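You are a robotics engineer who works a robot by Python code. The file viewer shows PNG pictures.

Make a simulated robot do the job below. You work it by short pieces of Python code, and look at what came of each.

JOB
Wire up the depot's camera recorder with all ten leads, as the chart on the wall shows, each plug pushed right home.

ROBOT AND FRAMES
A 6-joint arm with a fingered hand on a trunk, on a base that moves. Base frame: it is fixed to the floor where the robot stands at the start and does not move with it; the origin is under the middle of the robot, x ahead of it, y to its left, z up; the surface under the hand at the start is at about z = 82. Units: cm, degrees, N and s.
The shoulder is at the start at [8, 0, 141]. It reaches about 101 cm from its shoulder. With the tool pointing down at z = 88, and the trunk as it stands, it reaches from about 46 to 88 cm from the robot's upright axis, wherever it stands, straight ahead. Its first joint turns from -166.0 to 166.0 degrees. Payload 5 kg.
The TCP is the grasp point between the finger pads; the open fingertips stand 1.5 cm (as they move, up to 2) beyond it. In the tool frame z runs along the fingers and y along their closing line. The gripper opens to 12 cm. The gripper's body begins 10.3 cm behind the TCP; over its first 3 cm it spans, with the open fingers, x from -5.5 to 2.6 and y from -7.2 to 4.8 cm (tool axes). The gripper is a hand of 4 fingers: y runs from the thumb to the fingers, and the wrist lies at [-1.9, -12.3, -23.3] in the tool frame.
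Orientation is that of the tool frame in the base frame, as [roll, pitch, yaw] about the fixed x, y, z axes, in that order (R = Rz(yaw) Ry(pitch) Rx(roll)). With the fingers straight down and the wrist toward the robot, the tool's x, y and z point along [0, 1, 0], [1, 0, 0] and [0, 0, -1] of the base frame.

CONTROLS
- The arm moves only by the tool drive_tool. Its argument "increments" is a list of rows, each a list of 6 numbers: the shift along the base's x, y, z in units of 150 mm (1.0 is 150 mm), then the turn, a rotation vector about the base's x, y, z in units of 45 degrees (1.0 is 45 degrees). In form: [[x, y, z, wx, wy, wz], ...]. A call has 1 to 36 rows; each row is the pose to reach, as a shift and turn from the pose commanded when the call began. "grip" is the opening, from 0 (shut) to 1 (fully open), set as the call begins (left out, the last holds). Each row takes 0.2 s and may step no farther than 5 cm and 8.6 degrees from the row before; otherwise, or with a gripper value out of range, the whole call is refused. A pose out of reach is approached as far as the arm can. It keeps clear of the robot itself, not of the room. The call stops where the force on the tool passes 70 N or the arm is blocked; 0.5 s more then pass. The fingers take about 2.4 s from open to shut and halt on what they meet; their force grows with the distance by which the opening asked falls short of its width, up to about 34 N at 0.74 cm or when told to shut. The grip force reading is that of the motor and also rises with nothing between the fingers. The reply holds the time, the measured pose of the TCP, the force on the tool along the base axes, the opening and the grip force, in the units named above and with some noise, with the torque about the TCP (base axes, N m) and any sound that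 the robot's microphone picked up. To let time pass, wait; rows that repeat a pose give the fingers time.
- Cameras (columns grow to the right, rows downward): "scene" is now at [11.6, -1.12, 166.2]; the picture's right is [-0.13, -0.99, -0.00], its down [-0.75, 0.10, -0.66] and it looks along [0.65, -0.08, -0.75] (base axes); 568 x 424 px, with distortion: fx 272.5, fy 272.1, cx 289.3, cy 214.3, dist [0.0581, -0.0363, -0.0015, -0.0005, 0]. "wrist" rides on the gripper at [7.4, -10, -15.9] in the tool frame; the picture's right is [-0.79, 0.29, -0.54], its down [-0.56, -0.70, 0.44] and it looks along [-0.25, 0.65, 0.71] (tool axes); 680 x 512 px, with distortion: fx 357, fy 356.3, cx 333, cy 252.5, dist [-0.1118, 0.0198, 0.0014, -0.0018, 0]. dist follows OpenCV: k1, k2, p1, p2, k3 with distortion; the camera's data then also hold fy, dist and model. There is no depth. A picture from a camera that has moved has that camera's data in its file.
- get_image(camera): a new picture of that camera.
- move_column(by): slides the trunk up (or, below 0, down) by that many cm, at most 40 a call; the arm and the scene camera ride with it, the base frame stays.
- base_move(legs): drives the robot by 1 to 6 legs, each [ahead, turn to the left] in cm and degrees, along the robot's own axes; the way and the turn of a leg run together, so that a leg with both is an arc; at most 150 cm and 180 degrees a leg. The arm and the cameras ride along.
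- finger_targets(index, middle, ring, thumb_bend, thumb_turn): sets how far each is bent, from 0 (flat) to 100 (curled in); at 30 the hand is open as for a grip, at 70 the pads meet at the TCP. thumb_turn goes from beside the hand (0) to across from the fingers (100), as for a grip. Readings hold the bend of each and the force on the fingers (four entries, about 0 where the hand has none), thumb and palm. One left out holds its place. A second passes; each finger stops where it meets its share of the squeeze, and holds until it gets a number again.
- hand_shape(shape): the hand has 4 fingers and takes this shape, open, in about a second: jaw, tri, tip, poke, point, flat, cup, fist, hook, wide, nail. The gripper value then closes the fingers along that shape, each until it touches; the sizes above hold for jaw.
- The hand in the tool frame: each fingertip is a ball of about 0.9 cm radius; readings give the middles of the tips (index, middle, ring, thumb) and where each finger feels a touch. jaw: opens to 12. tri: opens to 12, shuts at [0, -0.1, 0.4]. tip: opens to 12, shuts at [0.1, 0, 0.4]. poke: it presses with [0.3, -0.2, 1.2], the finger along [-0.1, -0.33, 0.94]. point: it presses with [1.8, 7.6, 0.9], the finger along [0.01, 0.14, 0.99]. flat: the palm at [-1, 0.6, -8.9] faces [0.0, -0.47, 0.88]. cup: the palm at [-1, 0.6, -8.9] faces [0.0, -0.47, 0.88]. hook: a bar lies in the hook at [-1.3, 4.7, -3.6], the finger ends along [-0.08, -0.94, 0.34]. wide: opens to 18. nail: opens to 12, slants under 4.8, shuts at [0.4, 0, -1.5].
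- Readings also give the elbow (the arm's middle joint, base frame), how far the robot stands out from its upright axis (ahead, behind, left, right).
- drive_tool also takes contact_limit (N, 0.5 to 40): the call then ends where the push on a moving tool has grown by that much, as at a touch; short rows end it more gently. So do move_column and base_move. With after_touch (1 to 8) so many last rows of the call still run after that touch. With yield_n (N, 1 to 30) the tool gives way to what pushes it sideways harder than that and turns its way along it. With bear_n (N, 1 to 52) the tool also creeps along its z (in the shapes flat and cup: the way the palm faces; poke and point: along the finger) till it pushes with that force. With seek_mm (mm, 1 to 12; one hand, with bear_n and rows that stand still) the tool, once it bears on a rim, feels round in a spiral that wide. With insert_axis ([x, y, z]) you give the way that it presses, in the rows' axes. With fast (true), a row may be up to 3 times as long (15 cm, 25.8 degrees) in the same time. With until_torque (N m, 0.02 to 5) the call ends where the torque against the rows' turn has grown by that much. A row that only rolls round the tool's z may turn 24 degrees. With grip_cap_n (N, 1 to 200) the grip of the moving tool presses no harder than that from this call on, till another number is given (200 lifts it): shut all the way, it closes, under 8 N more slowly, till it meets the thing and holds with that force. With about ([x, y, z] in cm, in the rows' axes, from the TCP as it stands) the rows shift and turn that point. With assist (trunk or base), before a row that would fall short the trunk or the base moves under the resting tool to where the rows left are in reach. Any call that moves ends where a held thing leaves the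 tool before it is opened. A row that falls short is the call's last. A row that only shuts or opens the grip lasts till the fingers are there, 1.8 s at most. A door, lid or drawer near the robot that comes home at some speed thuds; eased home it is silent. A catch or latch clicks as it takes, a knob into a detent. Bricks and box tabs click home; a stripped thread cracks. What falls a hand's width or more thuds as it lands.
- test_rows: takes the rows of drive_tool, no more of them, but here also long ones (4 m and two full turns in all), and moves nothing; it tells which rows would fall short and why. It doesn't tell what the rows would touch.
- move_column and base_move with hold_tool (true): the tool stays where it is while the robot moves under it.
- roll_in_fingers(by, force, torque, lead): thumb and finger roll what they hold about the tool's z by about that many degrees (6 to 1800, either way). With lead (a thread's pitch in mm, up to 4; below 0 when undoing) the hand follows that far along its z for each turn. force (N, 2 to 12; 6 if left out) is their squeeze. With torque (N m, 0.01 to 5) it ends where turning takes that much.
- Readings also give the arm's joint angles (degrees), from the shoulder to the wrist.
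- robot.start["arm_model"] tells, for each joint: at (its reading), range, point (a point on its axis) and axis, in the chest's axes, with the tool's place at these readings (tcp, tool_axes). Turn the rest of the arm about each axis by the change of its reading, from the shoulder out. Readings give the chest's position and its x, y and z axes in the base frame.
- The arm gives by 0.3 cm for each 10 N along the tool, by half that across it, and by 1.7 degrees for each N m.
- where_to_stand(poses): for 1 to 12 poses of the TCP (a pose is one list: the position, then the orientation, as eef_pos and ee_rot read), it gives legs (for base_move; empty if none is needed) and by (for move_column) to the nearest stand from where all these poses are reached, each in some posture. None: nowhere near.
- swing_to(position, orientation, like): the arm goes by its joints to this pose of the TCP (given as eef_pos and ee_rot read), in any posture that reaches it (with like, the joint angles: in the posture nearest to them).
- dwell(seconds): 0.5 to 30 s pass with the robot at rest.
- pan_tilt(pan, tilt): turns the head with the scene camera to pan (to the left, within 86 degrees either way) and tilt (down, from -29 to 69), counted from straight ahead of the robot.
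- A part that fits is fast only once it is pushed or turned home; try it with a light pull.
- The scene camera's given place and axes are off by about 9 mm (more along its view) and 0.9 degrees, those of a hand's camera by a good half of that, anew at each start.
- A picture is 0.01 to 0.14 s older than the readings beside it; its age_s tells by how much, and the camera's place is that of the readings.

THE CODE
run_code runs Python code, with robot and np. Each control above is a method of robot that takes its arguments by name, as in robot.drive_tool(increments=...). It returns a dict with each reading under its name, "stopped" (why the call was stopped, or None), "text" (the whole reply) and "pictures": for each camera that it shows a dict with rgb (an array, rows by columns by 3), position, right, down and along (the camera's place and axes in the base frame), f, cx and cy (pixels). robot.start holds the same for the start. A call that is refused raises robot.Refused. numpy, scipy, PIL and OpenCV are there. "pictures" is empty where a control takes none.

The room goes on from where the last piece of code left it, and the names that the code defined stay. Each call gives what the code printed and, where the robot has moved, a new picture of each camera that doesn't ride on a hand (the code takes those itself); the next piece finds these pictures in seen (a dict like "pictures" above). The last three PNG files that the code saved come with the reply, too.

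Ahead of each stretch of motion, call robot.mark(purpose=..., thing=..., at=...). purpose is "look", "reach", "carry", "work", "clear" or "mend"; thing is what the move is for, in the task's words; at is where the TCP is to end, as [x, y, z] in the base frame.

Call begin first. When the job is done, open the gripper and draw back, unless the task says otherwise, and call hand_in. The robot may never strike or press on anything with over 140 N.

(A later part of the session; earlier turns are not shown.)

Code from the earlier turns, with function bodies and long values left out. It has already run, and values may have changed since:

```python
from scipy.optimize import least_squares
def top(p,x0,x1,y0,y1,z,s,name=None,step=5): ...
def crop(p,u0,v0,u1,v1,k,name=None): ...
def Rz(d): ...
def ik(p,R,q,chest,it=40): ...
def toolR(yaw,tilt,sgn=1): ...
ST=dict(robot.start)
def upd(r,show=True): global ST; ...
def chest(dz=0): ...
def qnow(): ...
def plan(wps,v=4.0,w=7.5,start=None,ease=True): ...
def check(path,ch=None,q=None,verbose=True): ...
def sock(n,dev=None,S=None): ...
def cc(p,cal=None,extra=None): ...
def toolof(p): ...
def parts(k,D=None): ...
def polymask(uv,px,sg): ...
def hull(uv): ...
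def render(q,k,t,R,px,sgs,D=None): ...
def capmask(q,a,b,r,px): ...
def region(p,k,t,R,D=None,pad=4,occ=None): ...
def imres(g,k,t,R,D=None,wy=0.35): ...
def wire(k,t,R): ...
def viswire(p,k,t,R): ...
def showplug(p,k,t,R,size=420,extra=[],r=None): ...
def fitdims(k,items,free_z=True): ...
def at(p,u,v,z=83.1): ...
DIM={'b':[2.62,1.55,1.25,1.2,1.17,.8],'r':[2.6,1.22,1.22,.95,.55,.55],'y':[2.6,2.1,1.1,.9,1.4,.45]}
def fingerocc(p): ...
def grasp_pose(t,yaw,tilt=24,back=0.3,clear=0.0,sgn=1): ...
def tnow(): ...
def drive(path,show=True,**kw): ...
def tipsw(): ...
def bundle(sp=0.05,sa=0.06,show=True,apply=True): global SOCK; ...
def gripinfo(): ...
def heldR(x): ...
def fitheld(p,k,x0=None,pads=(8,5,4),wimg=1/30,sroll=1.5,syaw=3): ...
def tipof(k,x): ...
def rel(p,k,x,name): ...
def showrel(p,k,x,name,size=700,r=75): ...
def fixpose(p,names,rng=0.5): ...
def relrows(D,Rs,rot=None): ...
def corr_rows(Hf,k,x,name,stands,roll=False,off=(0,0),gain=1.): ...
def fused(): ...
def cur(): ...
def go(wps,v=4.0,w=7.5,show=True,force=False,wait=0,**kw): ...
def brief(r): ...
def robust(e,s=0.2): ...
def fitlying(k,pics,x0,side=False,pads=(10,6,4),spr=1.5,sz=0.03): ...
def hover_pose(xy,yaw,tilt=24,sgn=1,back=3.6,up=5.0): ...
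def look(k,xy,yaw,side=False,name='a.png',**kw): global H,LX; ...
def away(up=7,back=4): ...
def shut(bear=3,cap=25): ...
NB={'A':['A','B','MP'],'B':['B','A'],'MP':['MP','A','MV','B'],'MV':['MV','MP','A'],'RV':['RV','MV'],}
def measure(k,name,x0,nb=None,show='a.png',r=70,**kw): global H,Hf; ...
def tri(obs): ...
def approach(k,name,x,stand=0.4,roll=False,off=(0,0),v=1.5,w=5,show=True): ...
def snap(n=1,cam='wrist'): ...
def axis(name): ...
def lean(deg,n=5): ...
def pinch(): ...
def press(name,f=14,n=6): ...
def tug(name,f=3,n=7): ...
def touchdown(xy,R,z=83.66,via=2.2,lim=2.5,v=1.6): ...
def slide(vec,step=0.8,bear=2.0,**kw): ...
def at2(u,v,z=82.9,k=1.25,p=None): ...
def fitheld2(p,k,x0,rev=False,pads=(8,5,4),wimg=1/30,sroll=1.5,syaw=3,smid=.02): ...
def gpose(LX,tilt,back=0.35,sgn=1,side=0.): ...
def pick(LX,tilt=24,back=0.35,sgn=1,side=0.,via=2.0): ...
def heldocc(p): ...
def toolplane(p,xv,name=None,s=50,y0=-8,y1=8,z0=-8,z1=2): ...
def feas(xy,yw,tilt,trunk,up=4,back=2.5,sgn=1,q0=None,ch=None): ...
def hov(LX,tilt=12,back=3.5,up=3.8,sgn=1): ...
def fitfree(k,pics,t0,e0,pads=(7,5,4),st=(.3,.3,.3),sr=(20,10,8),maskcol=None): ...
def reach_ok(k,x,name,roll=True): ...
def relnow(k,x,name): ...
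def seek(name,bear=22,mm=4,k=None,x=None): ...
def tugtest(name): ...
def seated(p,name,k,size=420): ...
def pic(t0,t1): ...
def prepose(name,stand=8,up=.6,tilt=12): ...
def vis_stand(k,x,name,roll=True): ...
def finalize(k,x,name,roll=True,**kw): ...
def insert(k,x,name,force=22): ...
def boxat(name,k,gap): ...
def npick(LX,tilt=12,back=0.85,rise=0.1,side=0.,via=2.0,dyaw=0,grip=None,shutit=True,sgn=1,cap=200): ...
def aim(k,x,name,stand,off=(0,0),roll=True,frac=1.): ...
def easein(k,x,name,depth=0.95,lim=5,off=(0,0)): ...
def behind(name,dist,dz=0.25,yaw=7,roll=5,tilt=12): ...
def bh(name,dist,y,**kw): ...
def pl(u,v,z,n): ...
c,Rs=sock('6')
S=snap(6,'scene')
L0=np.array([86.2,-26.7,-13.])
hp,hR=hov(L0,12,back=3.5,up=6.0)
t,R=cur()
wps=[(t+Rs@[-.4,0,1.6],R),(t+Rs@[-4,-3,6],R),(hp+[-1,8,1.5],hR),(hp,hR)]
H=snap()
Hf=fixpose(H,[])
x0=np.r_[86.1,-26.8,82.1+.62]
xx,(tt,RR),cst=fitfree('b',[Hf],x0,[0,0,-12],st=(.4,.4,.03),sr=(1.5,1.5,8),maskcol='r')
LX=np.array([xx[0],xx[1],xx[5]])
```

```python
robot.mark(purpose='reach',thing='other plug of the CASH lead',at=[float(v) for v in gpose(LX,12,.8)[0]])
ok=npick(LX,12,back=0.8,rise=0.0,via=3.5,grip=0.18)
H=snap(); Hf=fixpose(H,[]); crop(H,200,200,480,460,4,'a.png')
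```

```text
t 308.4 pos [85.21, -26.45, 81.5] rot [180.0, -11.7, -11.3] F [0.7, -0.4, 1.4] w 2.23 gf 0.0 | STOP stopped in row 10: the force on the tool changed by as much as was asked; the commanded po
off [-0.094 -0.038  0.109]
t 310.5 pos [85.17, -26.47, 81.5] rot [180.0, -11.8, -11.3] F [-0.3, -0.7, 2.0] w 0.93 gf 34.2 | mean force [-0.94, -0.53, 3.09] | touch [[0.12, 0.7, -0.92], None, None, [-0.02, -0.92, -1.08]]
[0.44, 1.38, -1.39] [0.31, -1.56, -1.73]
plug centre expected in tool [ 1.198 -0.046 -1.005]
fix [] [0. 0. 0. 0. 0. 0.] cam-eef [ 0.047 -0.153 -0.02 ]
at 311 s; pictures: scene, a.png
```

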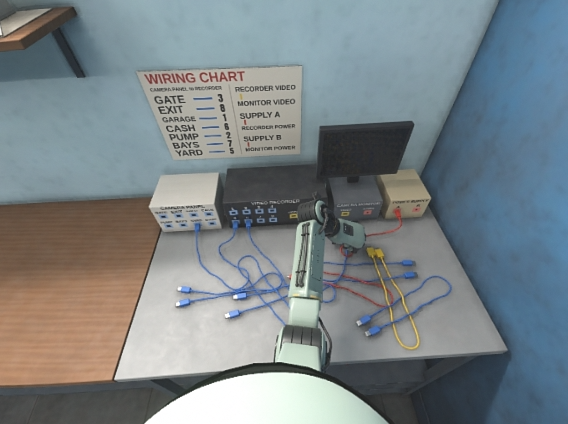

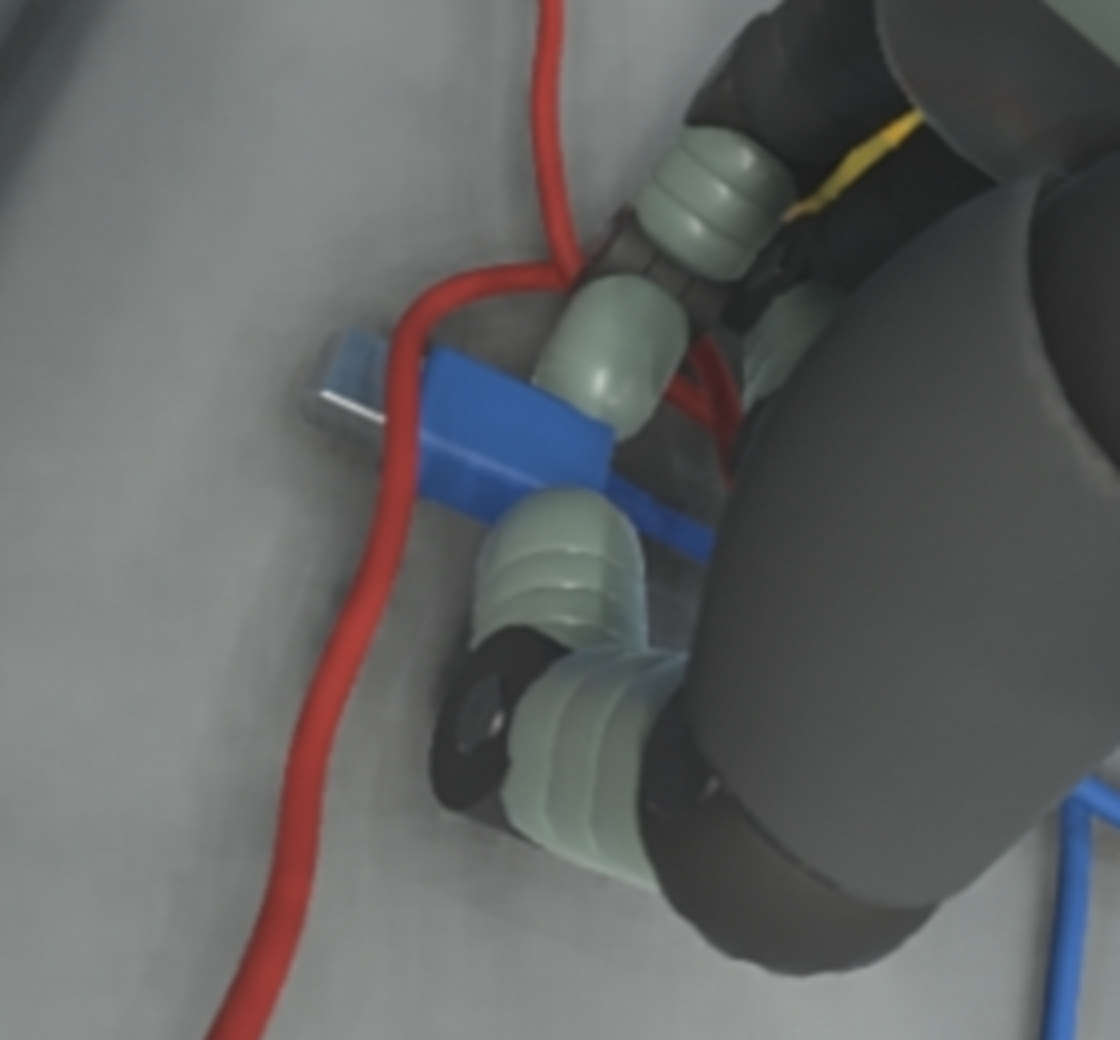

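```python
t,R=cur(); d=Rz(-11.2)[:,0]
wps=[(t-0.8*d+[0,0,.3],R),(t-2.0*d+[0,.3,.35],R),(t+[-2.2,4,.5],R),(t+[-2.0,10,1.6],toolR(-8,12)),(t+[-1.5,14,4],toolR(-6,12))]
robot.mark(purpose='carry',thing='other plug of the CASH lead',at=[float(v) for v in wps[-1][0]])
go(wps,v=1.6)
H=snap(); crop(H,0,0,680,512,1.6,'a.png')
S=snap(4,'scene'); top(cc(S),48,98,-52,32,82.6,14,'b.png')
```

```text
check: n 12 err 0.01 elbow zmin 97.4 jump 3 qmin [  -1.   18.   83.  -39. -103.   85.] qmax [ 14.  23.  95. -36. -91.  88.] end [  -1.   19.   95.  -39. -103.   87.]
t 313.4 pos [83.6, -12.38, 85.47] rot [-179.9, -12.0, -5.8] F [-0.2, -0.3, 0.2] w 0.84 gf 34.2 | touch [[0.19, 0.71, -0.92], None, None, [-0.13, -0.84, -1.06]]
moving? same 2
at 313 s; pictures: scene, a.png, b.png
```

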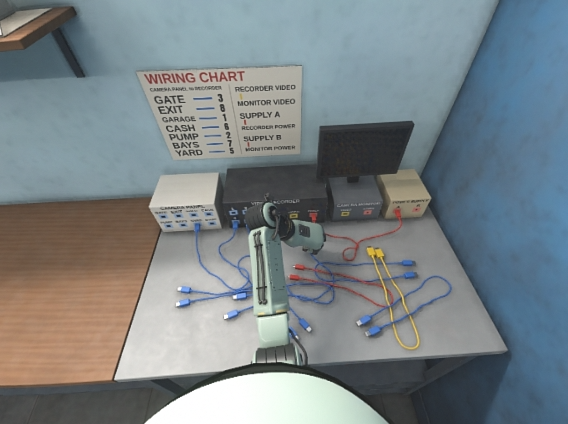

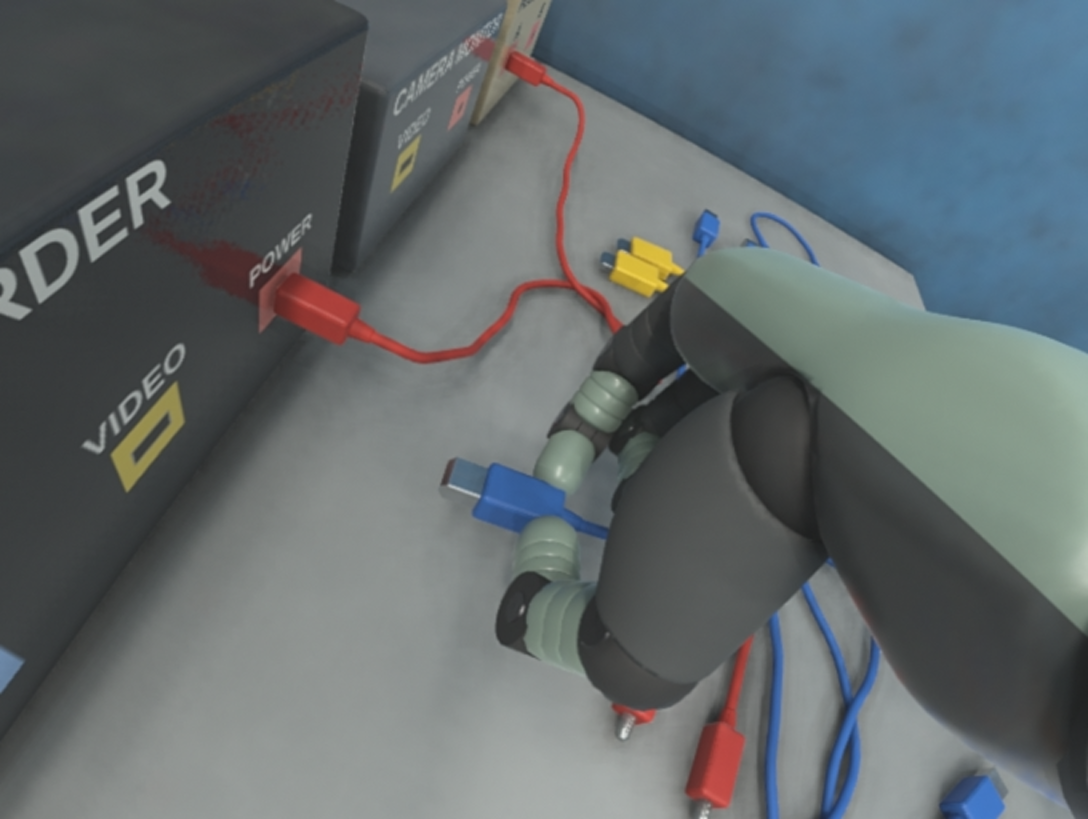

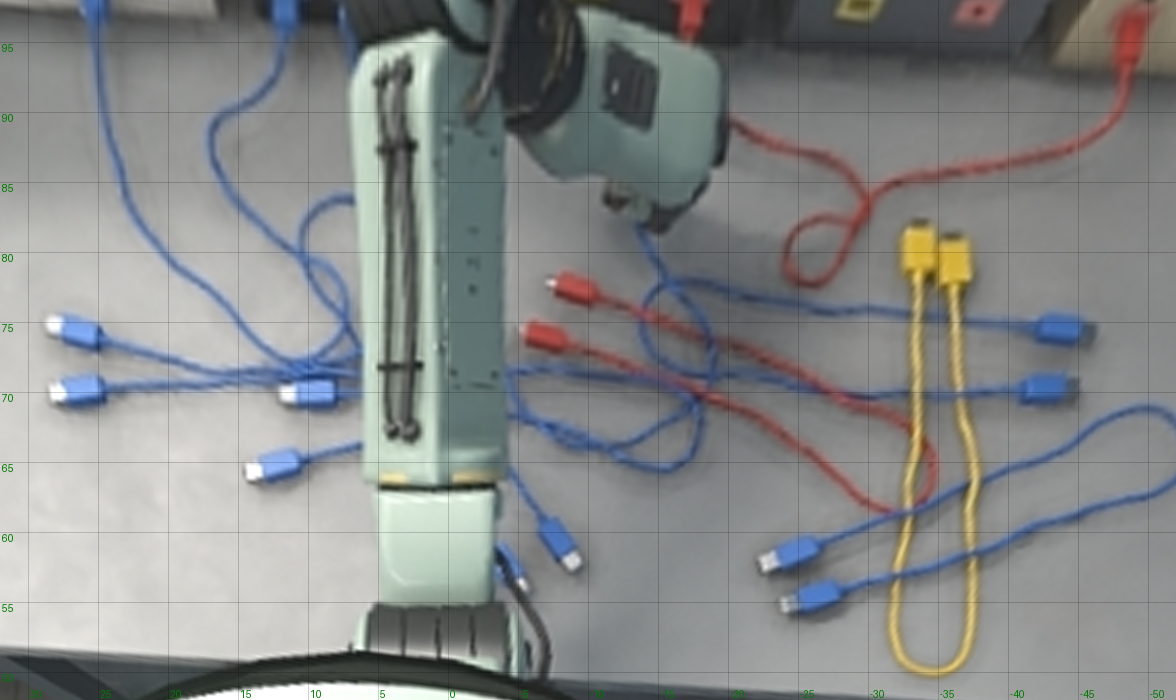

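```python
pp,pR=prepose('CASH',stand=7)
wps=[(np.array([83.5,-6,91.5]),toolR(-2,12)),(np.array([85,8,94]),toolR(2,12)),(pp,pR)]
print(check(plan(wps,3.5)))
xg=np.r_[1.2,-.1,-1.05,-12,0,0,DIM['b']]
for tz in (135,131,128):
    ch=chest().copy(); ch[2]=tz
    q=qnow()
    print(tz,check(plan(wps+[aim('b',xg,'CASH',-1.6)],3.5),ch,verbose=False))
print(NB.get('CASH'))
```

```text
check: n 12 err 2.32 elbow zmin 97.7 jump 10 qmin [ -31.   19.   62.  -45. -115.   83.] qmax [  -2.   42.  103.  -40. -105.  115.] end [ -31.   42.   62.  -40. -112.  115.]
(np.float64(2.3184209394113586), np.float64(97.70957427423326), np.float64(9.794548581834349), array([ -30.565,   41.991,   62.198,  -39.881, -112.374,  114.652]))
135 (np.float64(2.2179963417305735), np.float64(97.7320755172953), np.float64(11.466273862277632), array([ -28.095,   51.123,   43.894,  -38.193, -103.742,  118.774]))
131 (np.float64(4.511878052069182), np.float64(94.39239583568147), np.float64(10.800096018447178), array([ -28.095,   51.419,   50.008,  -39.365, -108.741,  114.593]))
128 (np.float64(6.139797745439141), np.float64(92.03944417496669), np.float64(10.419291271626918), array([ -28.095,   52.225,   53.448,  -40.377, -112.001,  111.689]))
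['CASH', 'GATE', 'EXIT', 'GARAGE', 'PUMP', 'BAYS', 'YARD', 'SPARE']
at 313 s; pictures: none, as the robot has not moved
```

```python
def trace(wps,tz=None,v=3.5):
    ch=chest().copy()
    if tz: ch[2]=tz
    q=qnow()
    for p,R in plan(wps,v):
        q,e,el,wr=ik(p,R,q,ch); print(p.round(1),q.round(0),'%.2f'%e)
wps=[(np.array([85,-6,90.5]),toolR(2,12)),(np.array([87.5,8,91.5]),toolR(7,12)),(pp+[.5,0,0],toolR(0,12))]
trace(wps)
wps=[(np.array([85,-6,90.5]),toolR(0,8)),(np.array([87.5,8,91.5]),toolR(0,8)),(pp+[.5,0,0],toolR(-3,10))]
trace(wps)
```

```text
[ 83.9 -11.2  86.8] [  -2.   19.   97.  -39. -105.   86.] 0.00
[84.4 -8.7 89.2] [  -4.   20.   99.  -40. -107.   83.] 0.00
[85.1 -5.6 90.6] [  -8.   21.  100.  -40. -108.   82.] 0.00
[85.7 -2.2 91. ] [ -11.   23.   99.  -41. -110.   83.] 0.00
[86.2  1.2 91.3] [ -15.   24.   97.  -42. -111.   85.] 0.00
[86.8  4.7 91.4] [ -18.   26.   95.  -42. -111.   87.] 0.00
[87.5  8.1 91.5] [ -21.   28.   91.  -42. -112.   89.] 0.00
[88.3 11.5 91.3] [ -24.   31.   85.  -42. -112.   95.] 0.00
[89.2 14.8 90.7] [ -27.   35.   78.  -42. -112.  101.] 0.00
[90.2 18.1 89.9] [ -29.   39.   69.  -41. -112.  108.] 0.00
[90.7 19.7 89.5] [ -30.   41.   63.  -40. -111.  111.] 0.00
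[ 83.9 -11.2  86.8] [  -2.   20.   96.  -40. -105.   86.] 0.00
[84.4 -8.7 89.2] [  -5.   22.   97.  -41. -109.   83.] 0.00
[85.1 -5.6 90.6] [  -8.   24.   96.  -41. -112.   81.] 0.00
[85.7 -2.2 91. ] [ -11.   26.   94.  -42. -114.   84.] 0.00
[86.2  1.2 91.3] [ -15.   28.   92.  -42. -115.   87.] 0.13
[86.8  4.7 91.4] [ -18.   30.   88.  -43. -115.   90.] 0.74
[87.5  8.1 91.5] [ -21.   32.   84.  -42. -115.   94.] 1.06
[88.3 11.5 91.3] [ -24.   35.   79.  -42. -115.   99.] 0.97
[89.2 14.8 90.7] [ -27.   38.   72.  -41. -115.  105.] 0.36
[90.2 18.1 89.9] [ -29.   42.   64.  -40. -114.  111.] 0.00
[90.7 19.7 89.5] [ -30.   44.   59.  -39. -112.  114.] 0.00
at 313 s; pictures: none, as the robot has not moved
```

```python
wps=[(np.array([85,-6,90.5]),toolR(2,12)),(np.array([87.5,8,91.5]),toolR(7,12)),(pp+[.3,0,0],toolR(-1,12))]
robot.mark(purpose='carry',thing='blue lead plug to panel socket CASH',at=[float(v) for v in wps[-1][0]])
go(wps,v=2.8)
x=measure('b','CASH',[1.2,-.1,-1.05,-12,0,0],syaw=6)
print(ST['fingertips'][0],ST['fingertips'][3])
```

```text
check: n 14 err 0.00 elbow zmin 97.7 jump 7 qmin [ -30.   19.   63.  -42. -113.   82.] qmax [  -2.   41.  100.  -39. -104.  112.] end [ -30.   41.   63.  -40. -111.  112.]
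t 316.5 pos [90.59, 19.86, 89.27] rot [-179.9, -12.2, -1.0] F [0.0, -0.6, -1.2] w 0.84 gf 34.0 | touch [[0.06, 0.73, -0.89], None, None, [-0.09, -0.88, -1.03]]
fix [] [0. 0. 0. 0. 0. 0.] cam-eef [ 0.276 -0.165  0.158]
held [  1.145  -0.077  -0.599 -14.023   7.276   0.29 ] dims [2.64 1.53 1.24 1.23] rms 2.3 | tip rel [-3.025  0.641 -0.371] ang [0.671 1.754 9.583]
[0.44, 1.38, -1.39] [0.15, -1.61, -1.76]
at 317 s; pictures: scene, a.png
```

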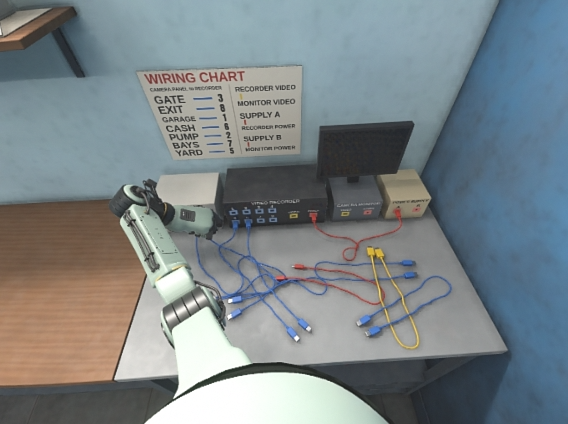

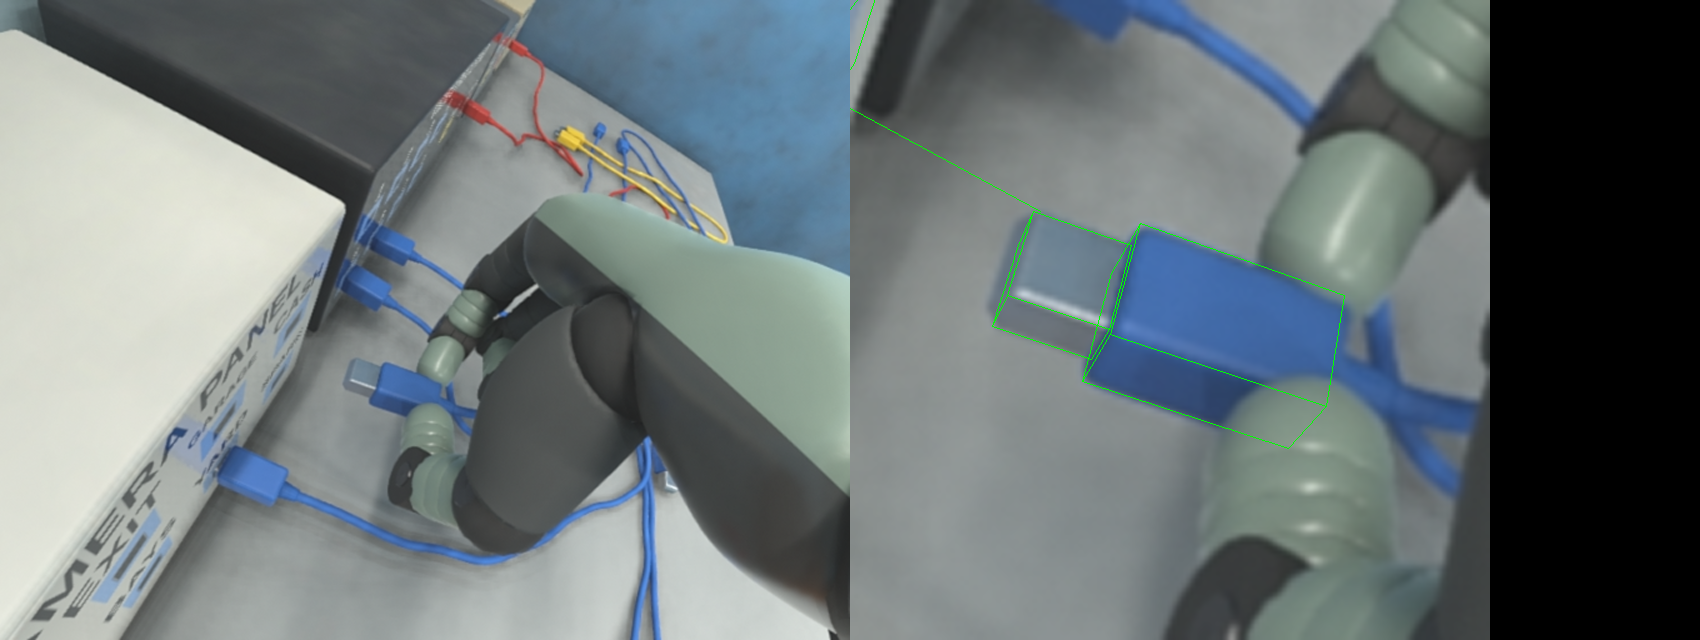

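```python
print(H['mid'],gripinfo())
def fitheld(p,k,x0=None,pads=(8,5,4),wimg=1/30,sroll=1.5,syaw=5):
    tt,Rt=toolof(p); mid=np.array(p['mid'],float)
    def pose(x): return tt+Rt@x[:3],Rt@heldR(x)
    x=np.array(list(x0[:6]) if x0 is not None else [0.1,mid[1],1.0,-24,0,0],float); x=np.r_[x,DIM[k]]; xp=x.copy()
    for pad in pads:
        g=region(p,k,*pose(x),D=x[6:],pad=pad,occ=heldocc(p))
        def res(x): return np.r_[imres(g,k,*pose(x),D=x[6:]).ravel()*wimg]
        def pri(x): return np.r_[heldR(x)[:,1]@(x[:3]-mid)/.02,(x[:3]-xp[:3])/1.,x[4]/syaw,x[5]/sroll,(x[6:]-DIM[k])/.025]
        def tot(x):
            e=res(x); s=0.2; return np.r_[np.sign(e)*s*np.sqrt(2*(np.sqrt(1+(e/s)**2)-1)),pri(x)]
        o=least_squares(tot,x,x_scale=[.1,.1,.1,2,2,2]+[.05]*6,max_nfev=15); x=o.x
    return x,pose(x),np.sqrt(np.mean(res(x)**2))/wimg
x=measure('b','CASH',x,syaw=6)
print(reach_ok('b',x,'CASH'), vis_stand('b',x,'CASH'))
S=snap(4,'scene'); top(cc(S),48,98,-52,32,82.6,14,'b.png')
```

```text
[-0.015 -0.075 -0.96 ] [-0.015 -0.075 -0.96 ]
fix [] [0. 0. 0. 0. 0. 0.] cam-eef [ 0.276 -0.165  0.158]
held [  1.215  -0.225  -0.818 -13.961   6.971   0.194] dims [2.64 1.52 1.23 1.23] rms 2.2 | tip rel [-3.009  0.775 -0.14 ] ang [0.56  1.707 9.277]
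deep reach [ -28.   55.   35.  -38. -103.  128.] 0.01
True 0.9
at 317 s; pictures: a.png, b.png
```

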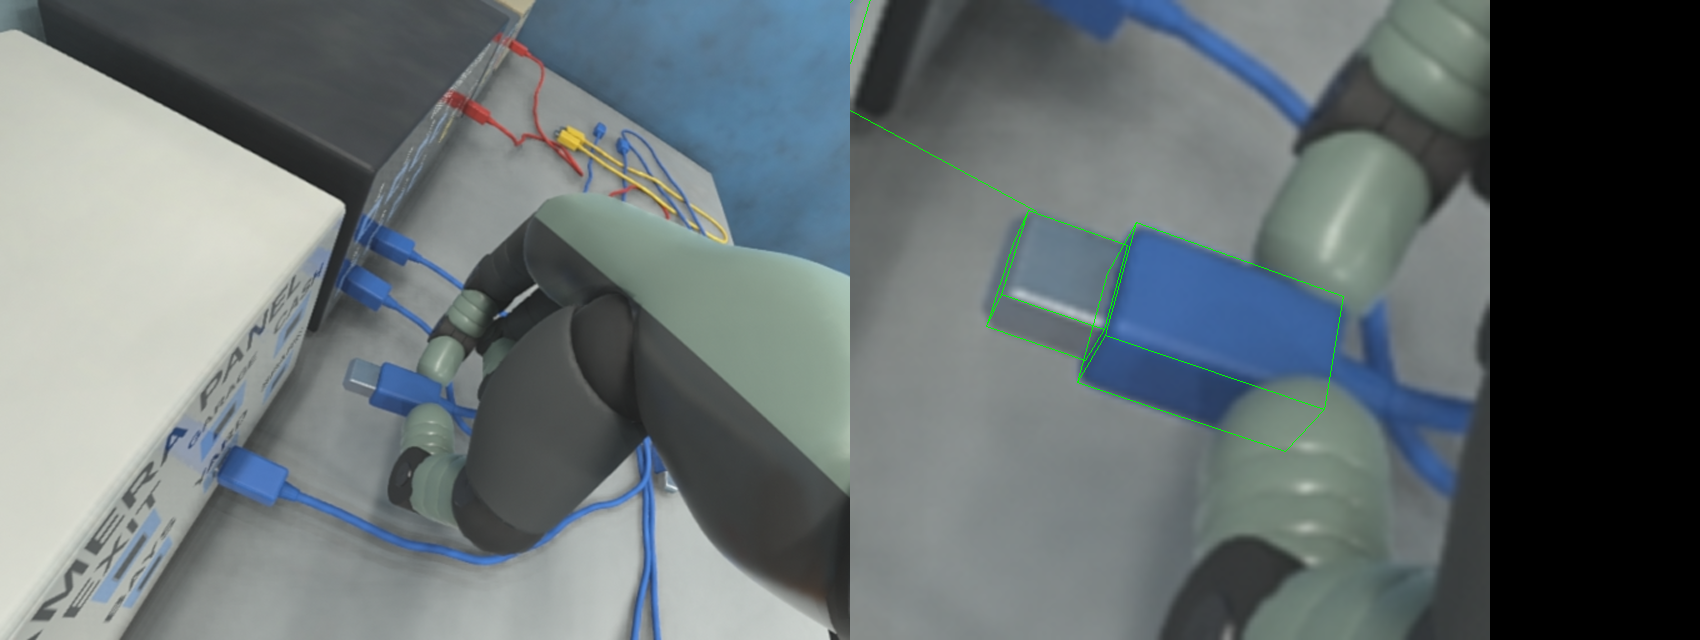

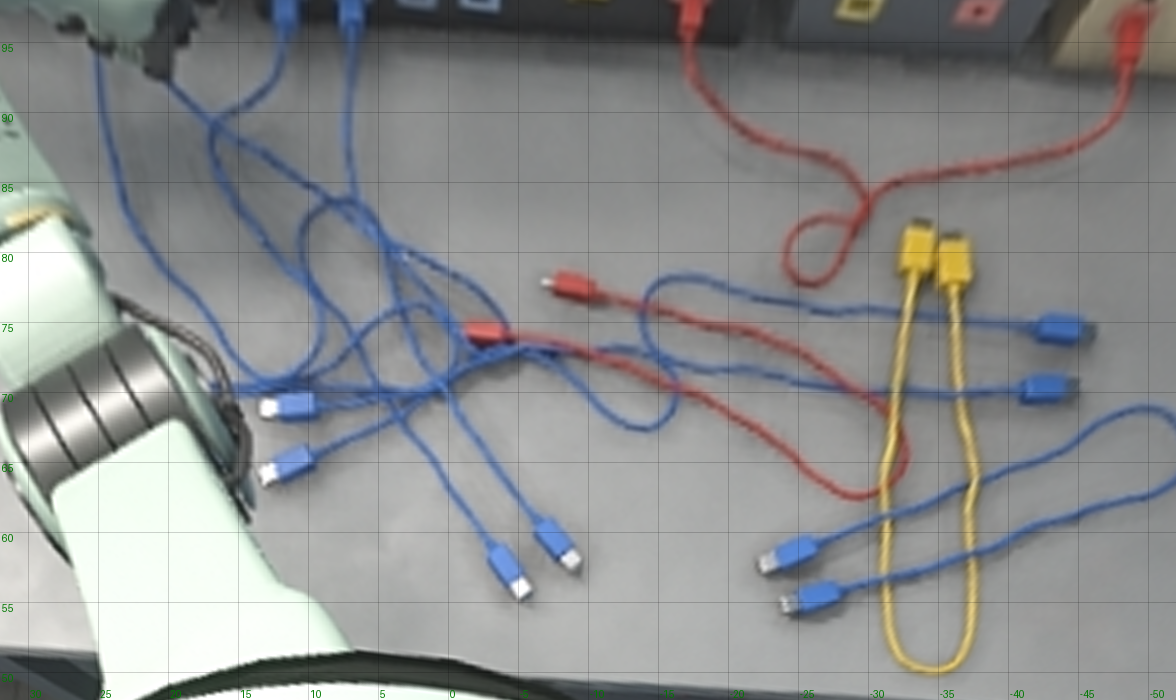

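```python
def moment(name,depth=0.4):
    c,Rs=sock(name); t=cur()[0]; F=np.array(ST['wrist_force']); T=np.array(ST['ft_torque']); P=c+Rs[:,0]*depth
    return Rs.T@F,Rs.T@(T+np.cross((t-P)/100,F))
def pressl(name,f=24,left=0.35,up=0.,n=8):
    Rs=sock(name)[1]; rows=relrows([[0,left*min(1,(i+1)/5),up*min(1,(i+1)/5)] for i in range(n)],Rs)
    r=upd(robot.drive_tool(increments=rows,bear_n=f,insert_axis=axis(name))); print('F,M',moment(name),ST['fingertips'][0],ST['fingertips'][3]); return r
robot.mark(purpose='carry',thing='blue lead plug to panel socket CASH',at=[float(v) for v in aim('b',x,'CASH',0.9)[0]])
x=finalize('b',x,'CASH',syaw=6)
```

```text
deep reach [ -28.   55.   35.  -38. -103.  128.] 0.01
stand 0.9
t 317.5 pos [92.62, 19.38, 89.34] rot [179.4, -13.9, -9.9] F [-0.5, -0.5, -0.4] w 0.84 gf 34.3 | touch [[0.13, 0.71, -0.87], None, None, [0.02, -0.89, -1.09]]
moving? same 2
fix [] [0. 0. 0. 0. 0. 0.] cam-eef [-0.003 -0.103 -0.022]
held [  1.214  -0.231  -0.827 -14.194   7.039   0.33 ] dims [2.64 1.52 1.24 1.23] rms 2.2 | tip rel [-1.066 -0.1   -0.063] ang [-0.133  0.333  0.271]
at 318 s; pictures: scene, a.png
```

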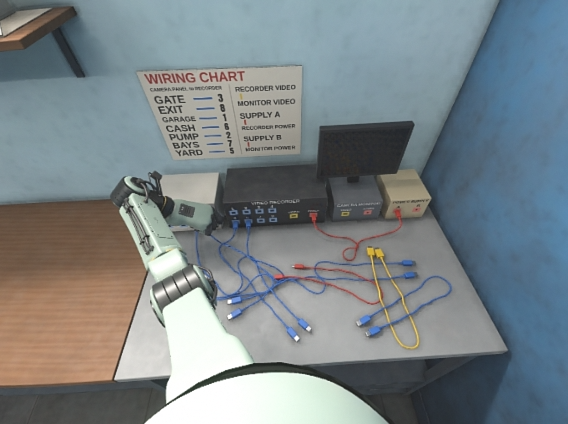

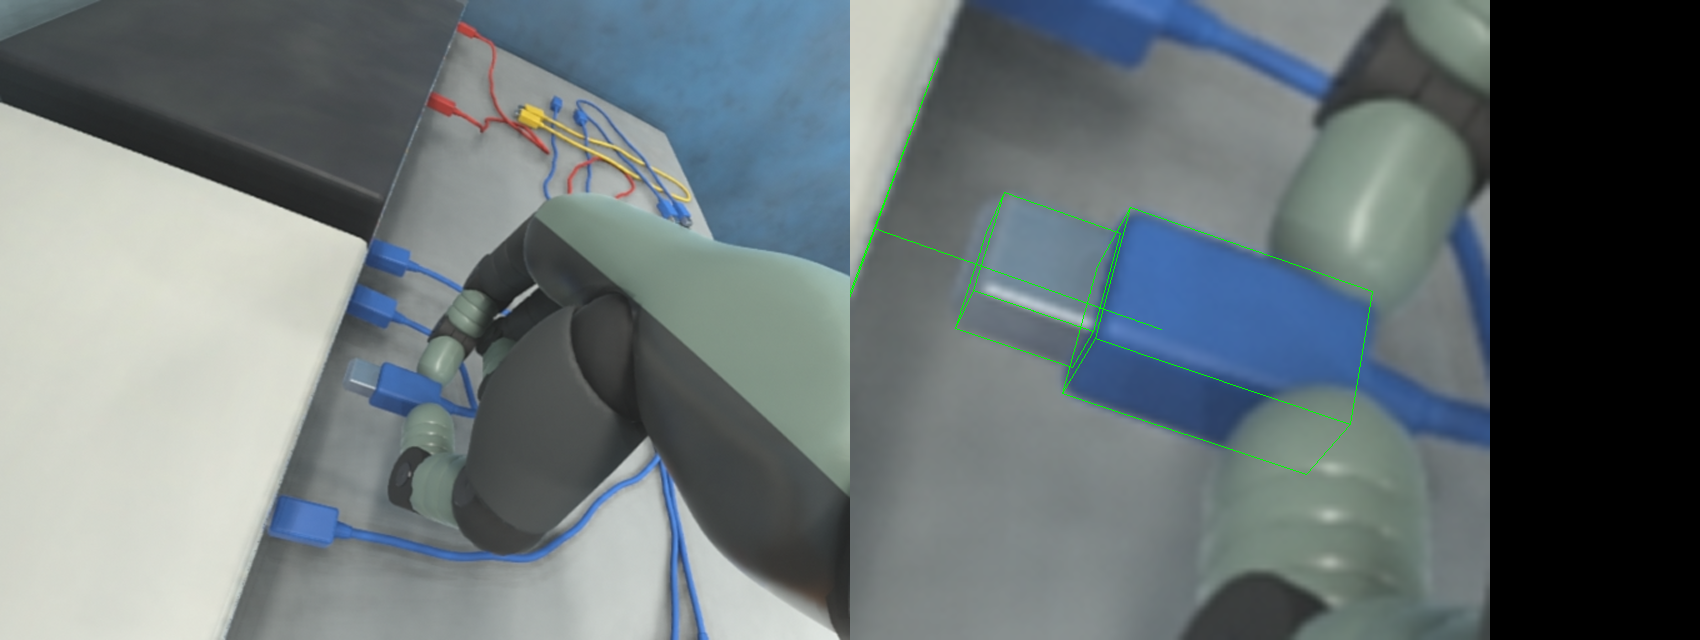

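```python
def insert(k,x,name,force=24):
    d=easein(k,x,name); heard=ST.get('heard')
    if d[0]<0.3: r=seek(name,force,4,k,x)
    else: r=pressl(name,force)
    heard=heard or r.get('heard'); d=relnow(k,x,name); print('after',d,'heard',heard,ST['fingertips'][0],ST['fingertips'][3],moment(name)); return heard
robot.mark(purpose='work',thing='blue lead plug into panel socket CASH',at=[float(v) for v in aim('b',x,'CASH',-1.2)[0]])
hd=insert('b',x,'CASH')
H=snap(); crop(H,200,200,480,460,3,'a.png')
```

```text
t 319.9 pos [93.91, 19.47, 89.43] rot [-180.0, -14.4, -10.5] F [-2.2, 0.0, -0.8] w 0.79 gf 33.9 | touch [[0.13, 0.68, -0.88], None, None, [0.1, -0.9, -0.9]] | STOP stopped in row 9: the force on the tool changed by as much as was asked; the commanded pos
now [ 0.206 -0.015  0.07 ] [0.0, -0.01, 0.05]
t 326.6 pos [95.39, 19.33, 89.35] rot [177.1, -13.0, -11.9] F [-9.9, 0.3, 2.8] w 0.68 gf 33.6 | mean force [-7.54, 1.13, -0.11] | touch [[0.06, 0.79, -0.74], None, None, [-0.3, -0.76, -1.06]] | heard snap | the tool went since the first touch [1.48, -0.04, -0.1] | out of reach, approached as far as the arm can row 4 (row 4: the arm is stretched; short by 0.0 cm and 0.0 degrees) | STOP stopped in row 4: it sank and bears again, or is held from two sides; the commanded pose i
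after [ 1.793 -0.133 -0.127] heard snap [0.5, 1.4, -1.25] [-0.25, -1.41, -1.85] (array([-9.901, -0.279,  2.8  ]), array([-0.027,  0.002, -0.059]))
moving? same 2
at 327 s; pictures: scene, a.png
```

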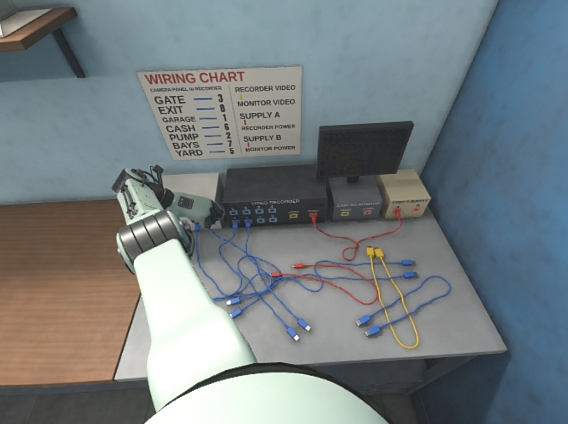

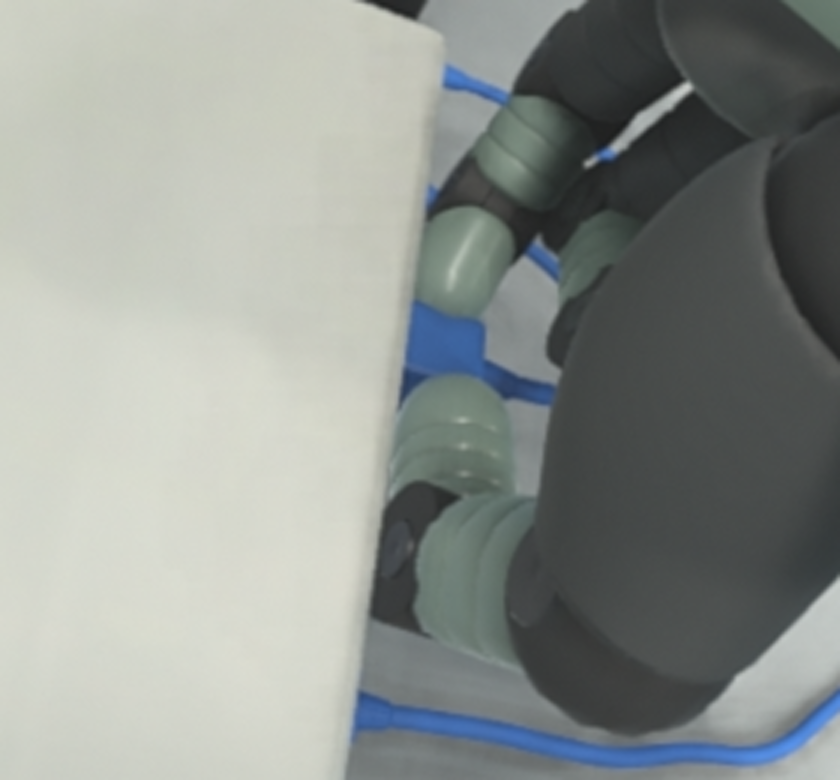

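```python
print(ST['joint angles'],ST['elbow'],chest())
robot.mark(purpose='work',thing='blue lead plug in panel socket CASH (light pull)',at=[95.0,19.35,89.35])
print(tugtest('CASH'),ST['joint angles'])
H=snap(); crop(H,200,200,480,460,3,'a.png')
S=snap(6,'scene'); top(cc(S),48,98,-52,32,82.6,16,'b.png')
```

```text
[-28.8, 64.8, 0.0, 14.3, -37.4, -98.1, 136.2] [62.89, 18.43, 121.12] [ 20.91   -0.    134.99   -0.235]
t 328.3 pos [95.05, 19.31, 89.33] rot [177.2, -12.8, -11.7] F [3.7, -0.1, 1.3] w 0.66 gf 34.0 | mean force [1.92, 0.72, 1.52] | touch [[0.3, 0.68, -1.11], None, None, [0.11, -0.8, -1.31]]
tug: moved -0.38 force 3.7
True [-28.9, 59.5, 0.0, 25.7, -38.0, -102.8, 132.3]
at 328 s; pictures: scene, a.png, b.png
```

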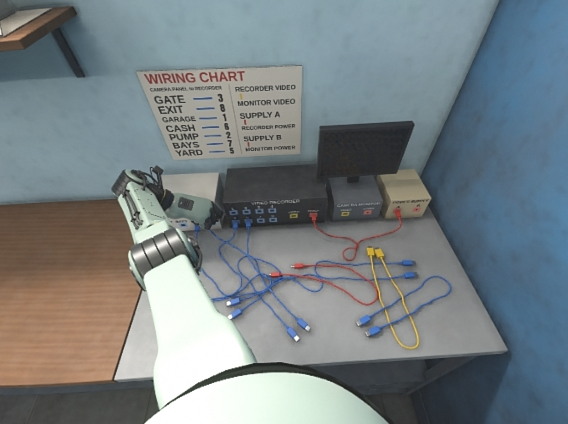

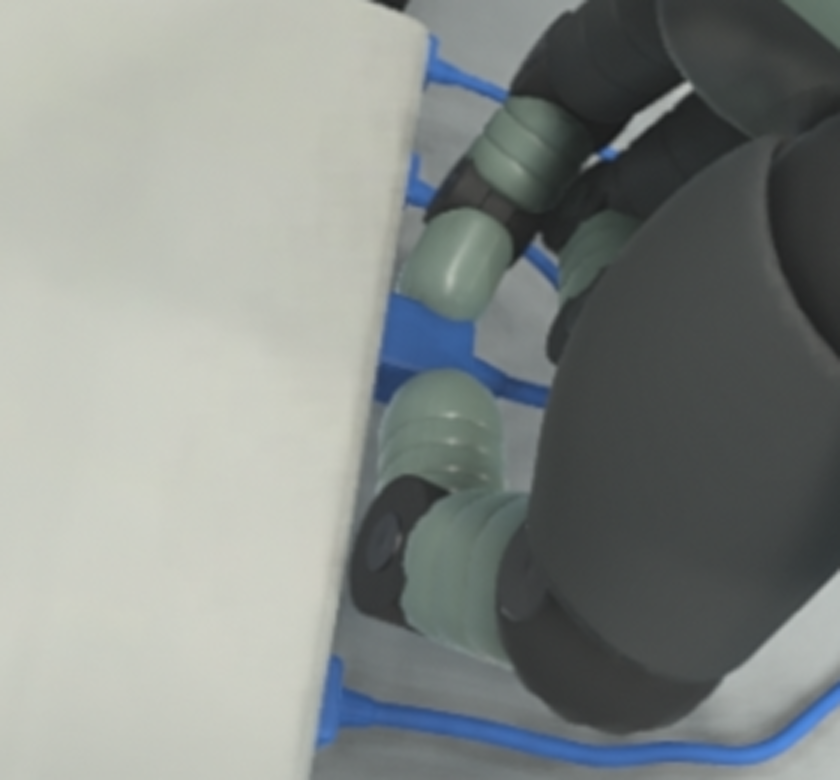

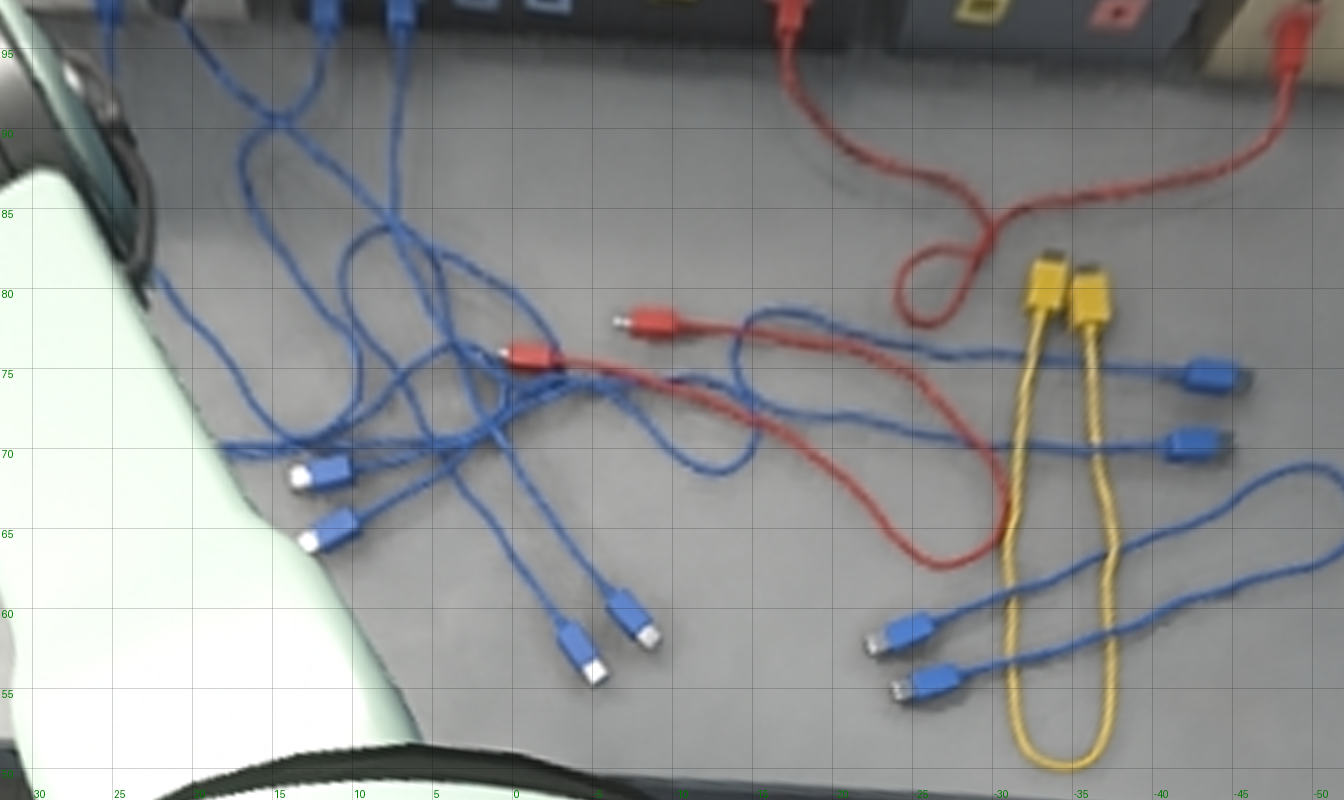

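```python
DONE=['RP','A','YARD','5','6','CASH']
L0=np.array([80.0,-34.3,-3.])
hp,hR=hov(L0,12,back=3.5,up=4.5)
t,R=cur(); c,Rs=sock('CASH')
wps=[(t+Rs@[-1.2,0,1.3],R),(t+Rs@[-5,-3,3],toolR(0,13)),(np.array([85,0,92]),toolR(3,13)),(hp+[1,9,3],hR),(hp,hR)]
print(check(plan(wps,3.8)))
robot.mark(purpose='clear',thing='blue lead plug in panel socket CASH',at=[float(v) for v in wps[1][0]])
upd(robot.drive_tool(increments=[[0]*6]*2,grip=0.2))
robot.mark(purpose='reach',thing='yellow lead plugs',at=[float(v) for v in hp])
go(wps,v=3.8,grip=0.27)
H=snap(); Hf=fixpose(H,[]); Ha=Hf
crop(H,0,0,680,512,2,'a.png'); top(cc(Hf),72,88,-42,-26,83.0,60,'b.png',step=2)
print(ST['fingertips'])
```

```text
check: n 18 err 0.18 elbow zmin 96.2 jump 24 qmin [ -29.   13.   38.  -44. -115.   63.] qmax [ 27.  54. 111. -29. -90. 128.] end [ 27.  15. 102. -29. -90.  63.]
(np.float64(0.17586565726054015), np.float64(96.186345745501), np.float64(23.989405015149025), array([ 27.421,  14.849, 101.976, -28.539, -89.652,  62.534]))
t 330.0 pos [94.91, 19.31, 89.13] rot [177.0, -13.0, -11.8] F [0.3, 0.7, 0.8] w 2.49 gf 0.1 | mean force [1.04, 0.15, 0.43]
check: n 18 err 0.16 elbow zmin 96.2 jump 24 qmin [ -29.   13.   38.  -44. -115.   63.] qmax [ 27.  55. 111. -29. -90. 128.] end [ 27.  15. 102. -29. -90.  63.]
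t 334.4 pos [76.16, -34.01, 86.11] rot [-179.6, -11.8, -2.6] F [0.6, -0.2, 0.1] w 3.23 gf 0.0
moving? same 2
fix [] [0. 0. 0. 0. 0. 0.] cam-eef [-0.078 -0.066  0.054]
[[0.28, 2.54, -1.41], [-1.13, -0.41, -5.54], [-3.25, -0.74, -6.58], [0.26, -2.62, -1.61]]
at 334 s; pictures: scene, a.png, b.png
```

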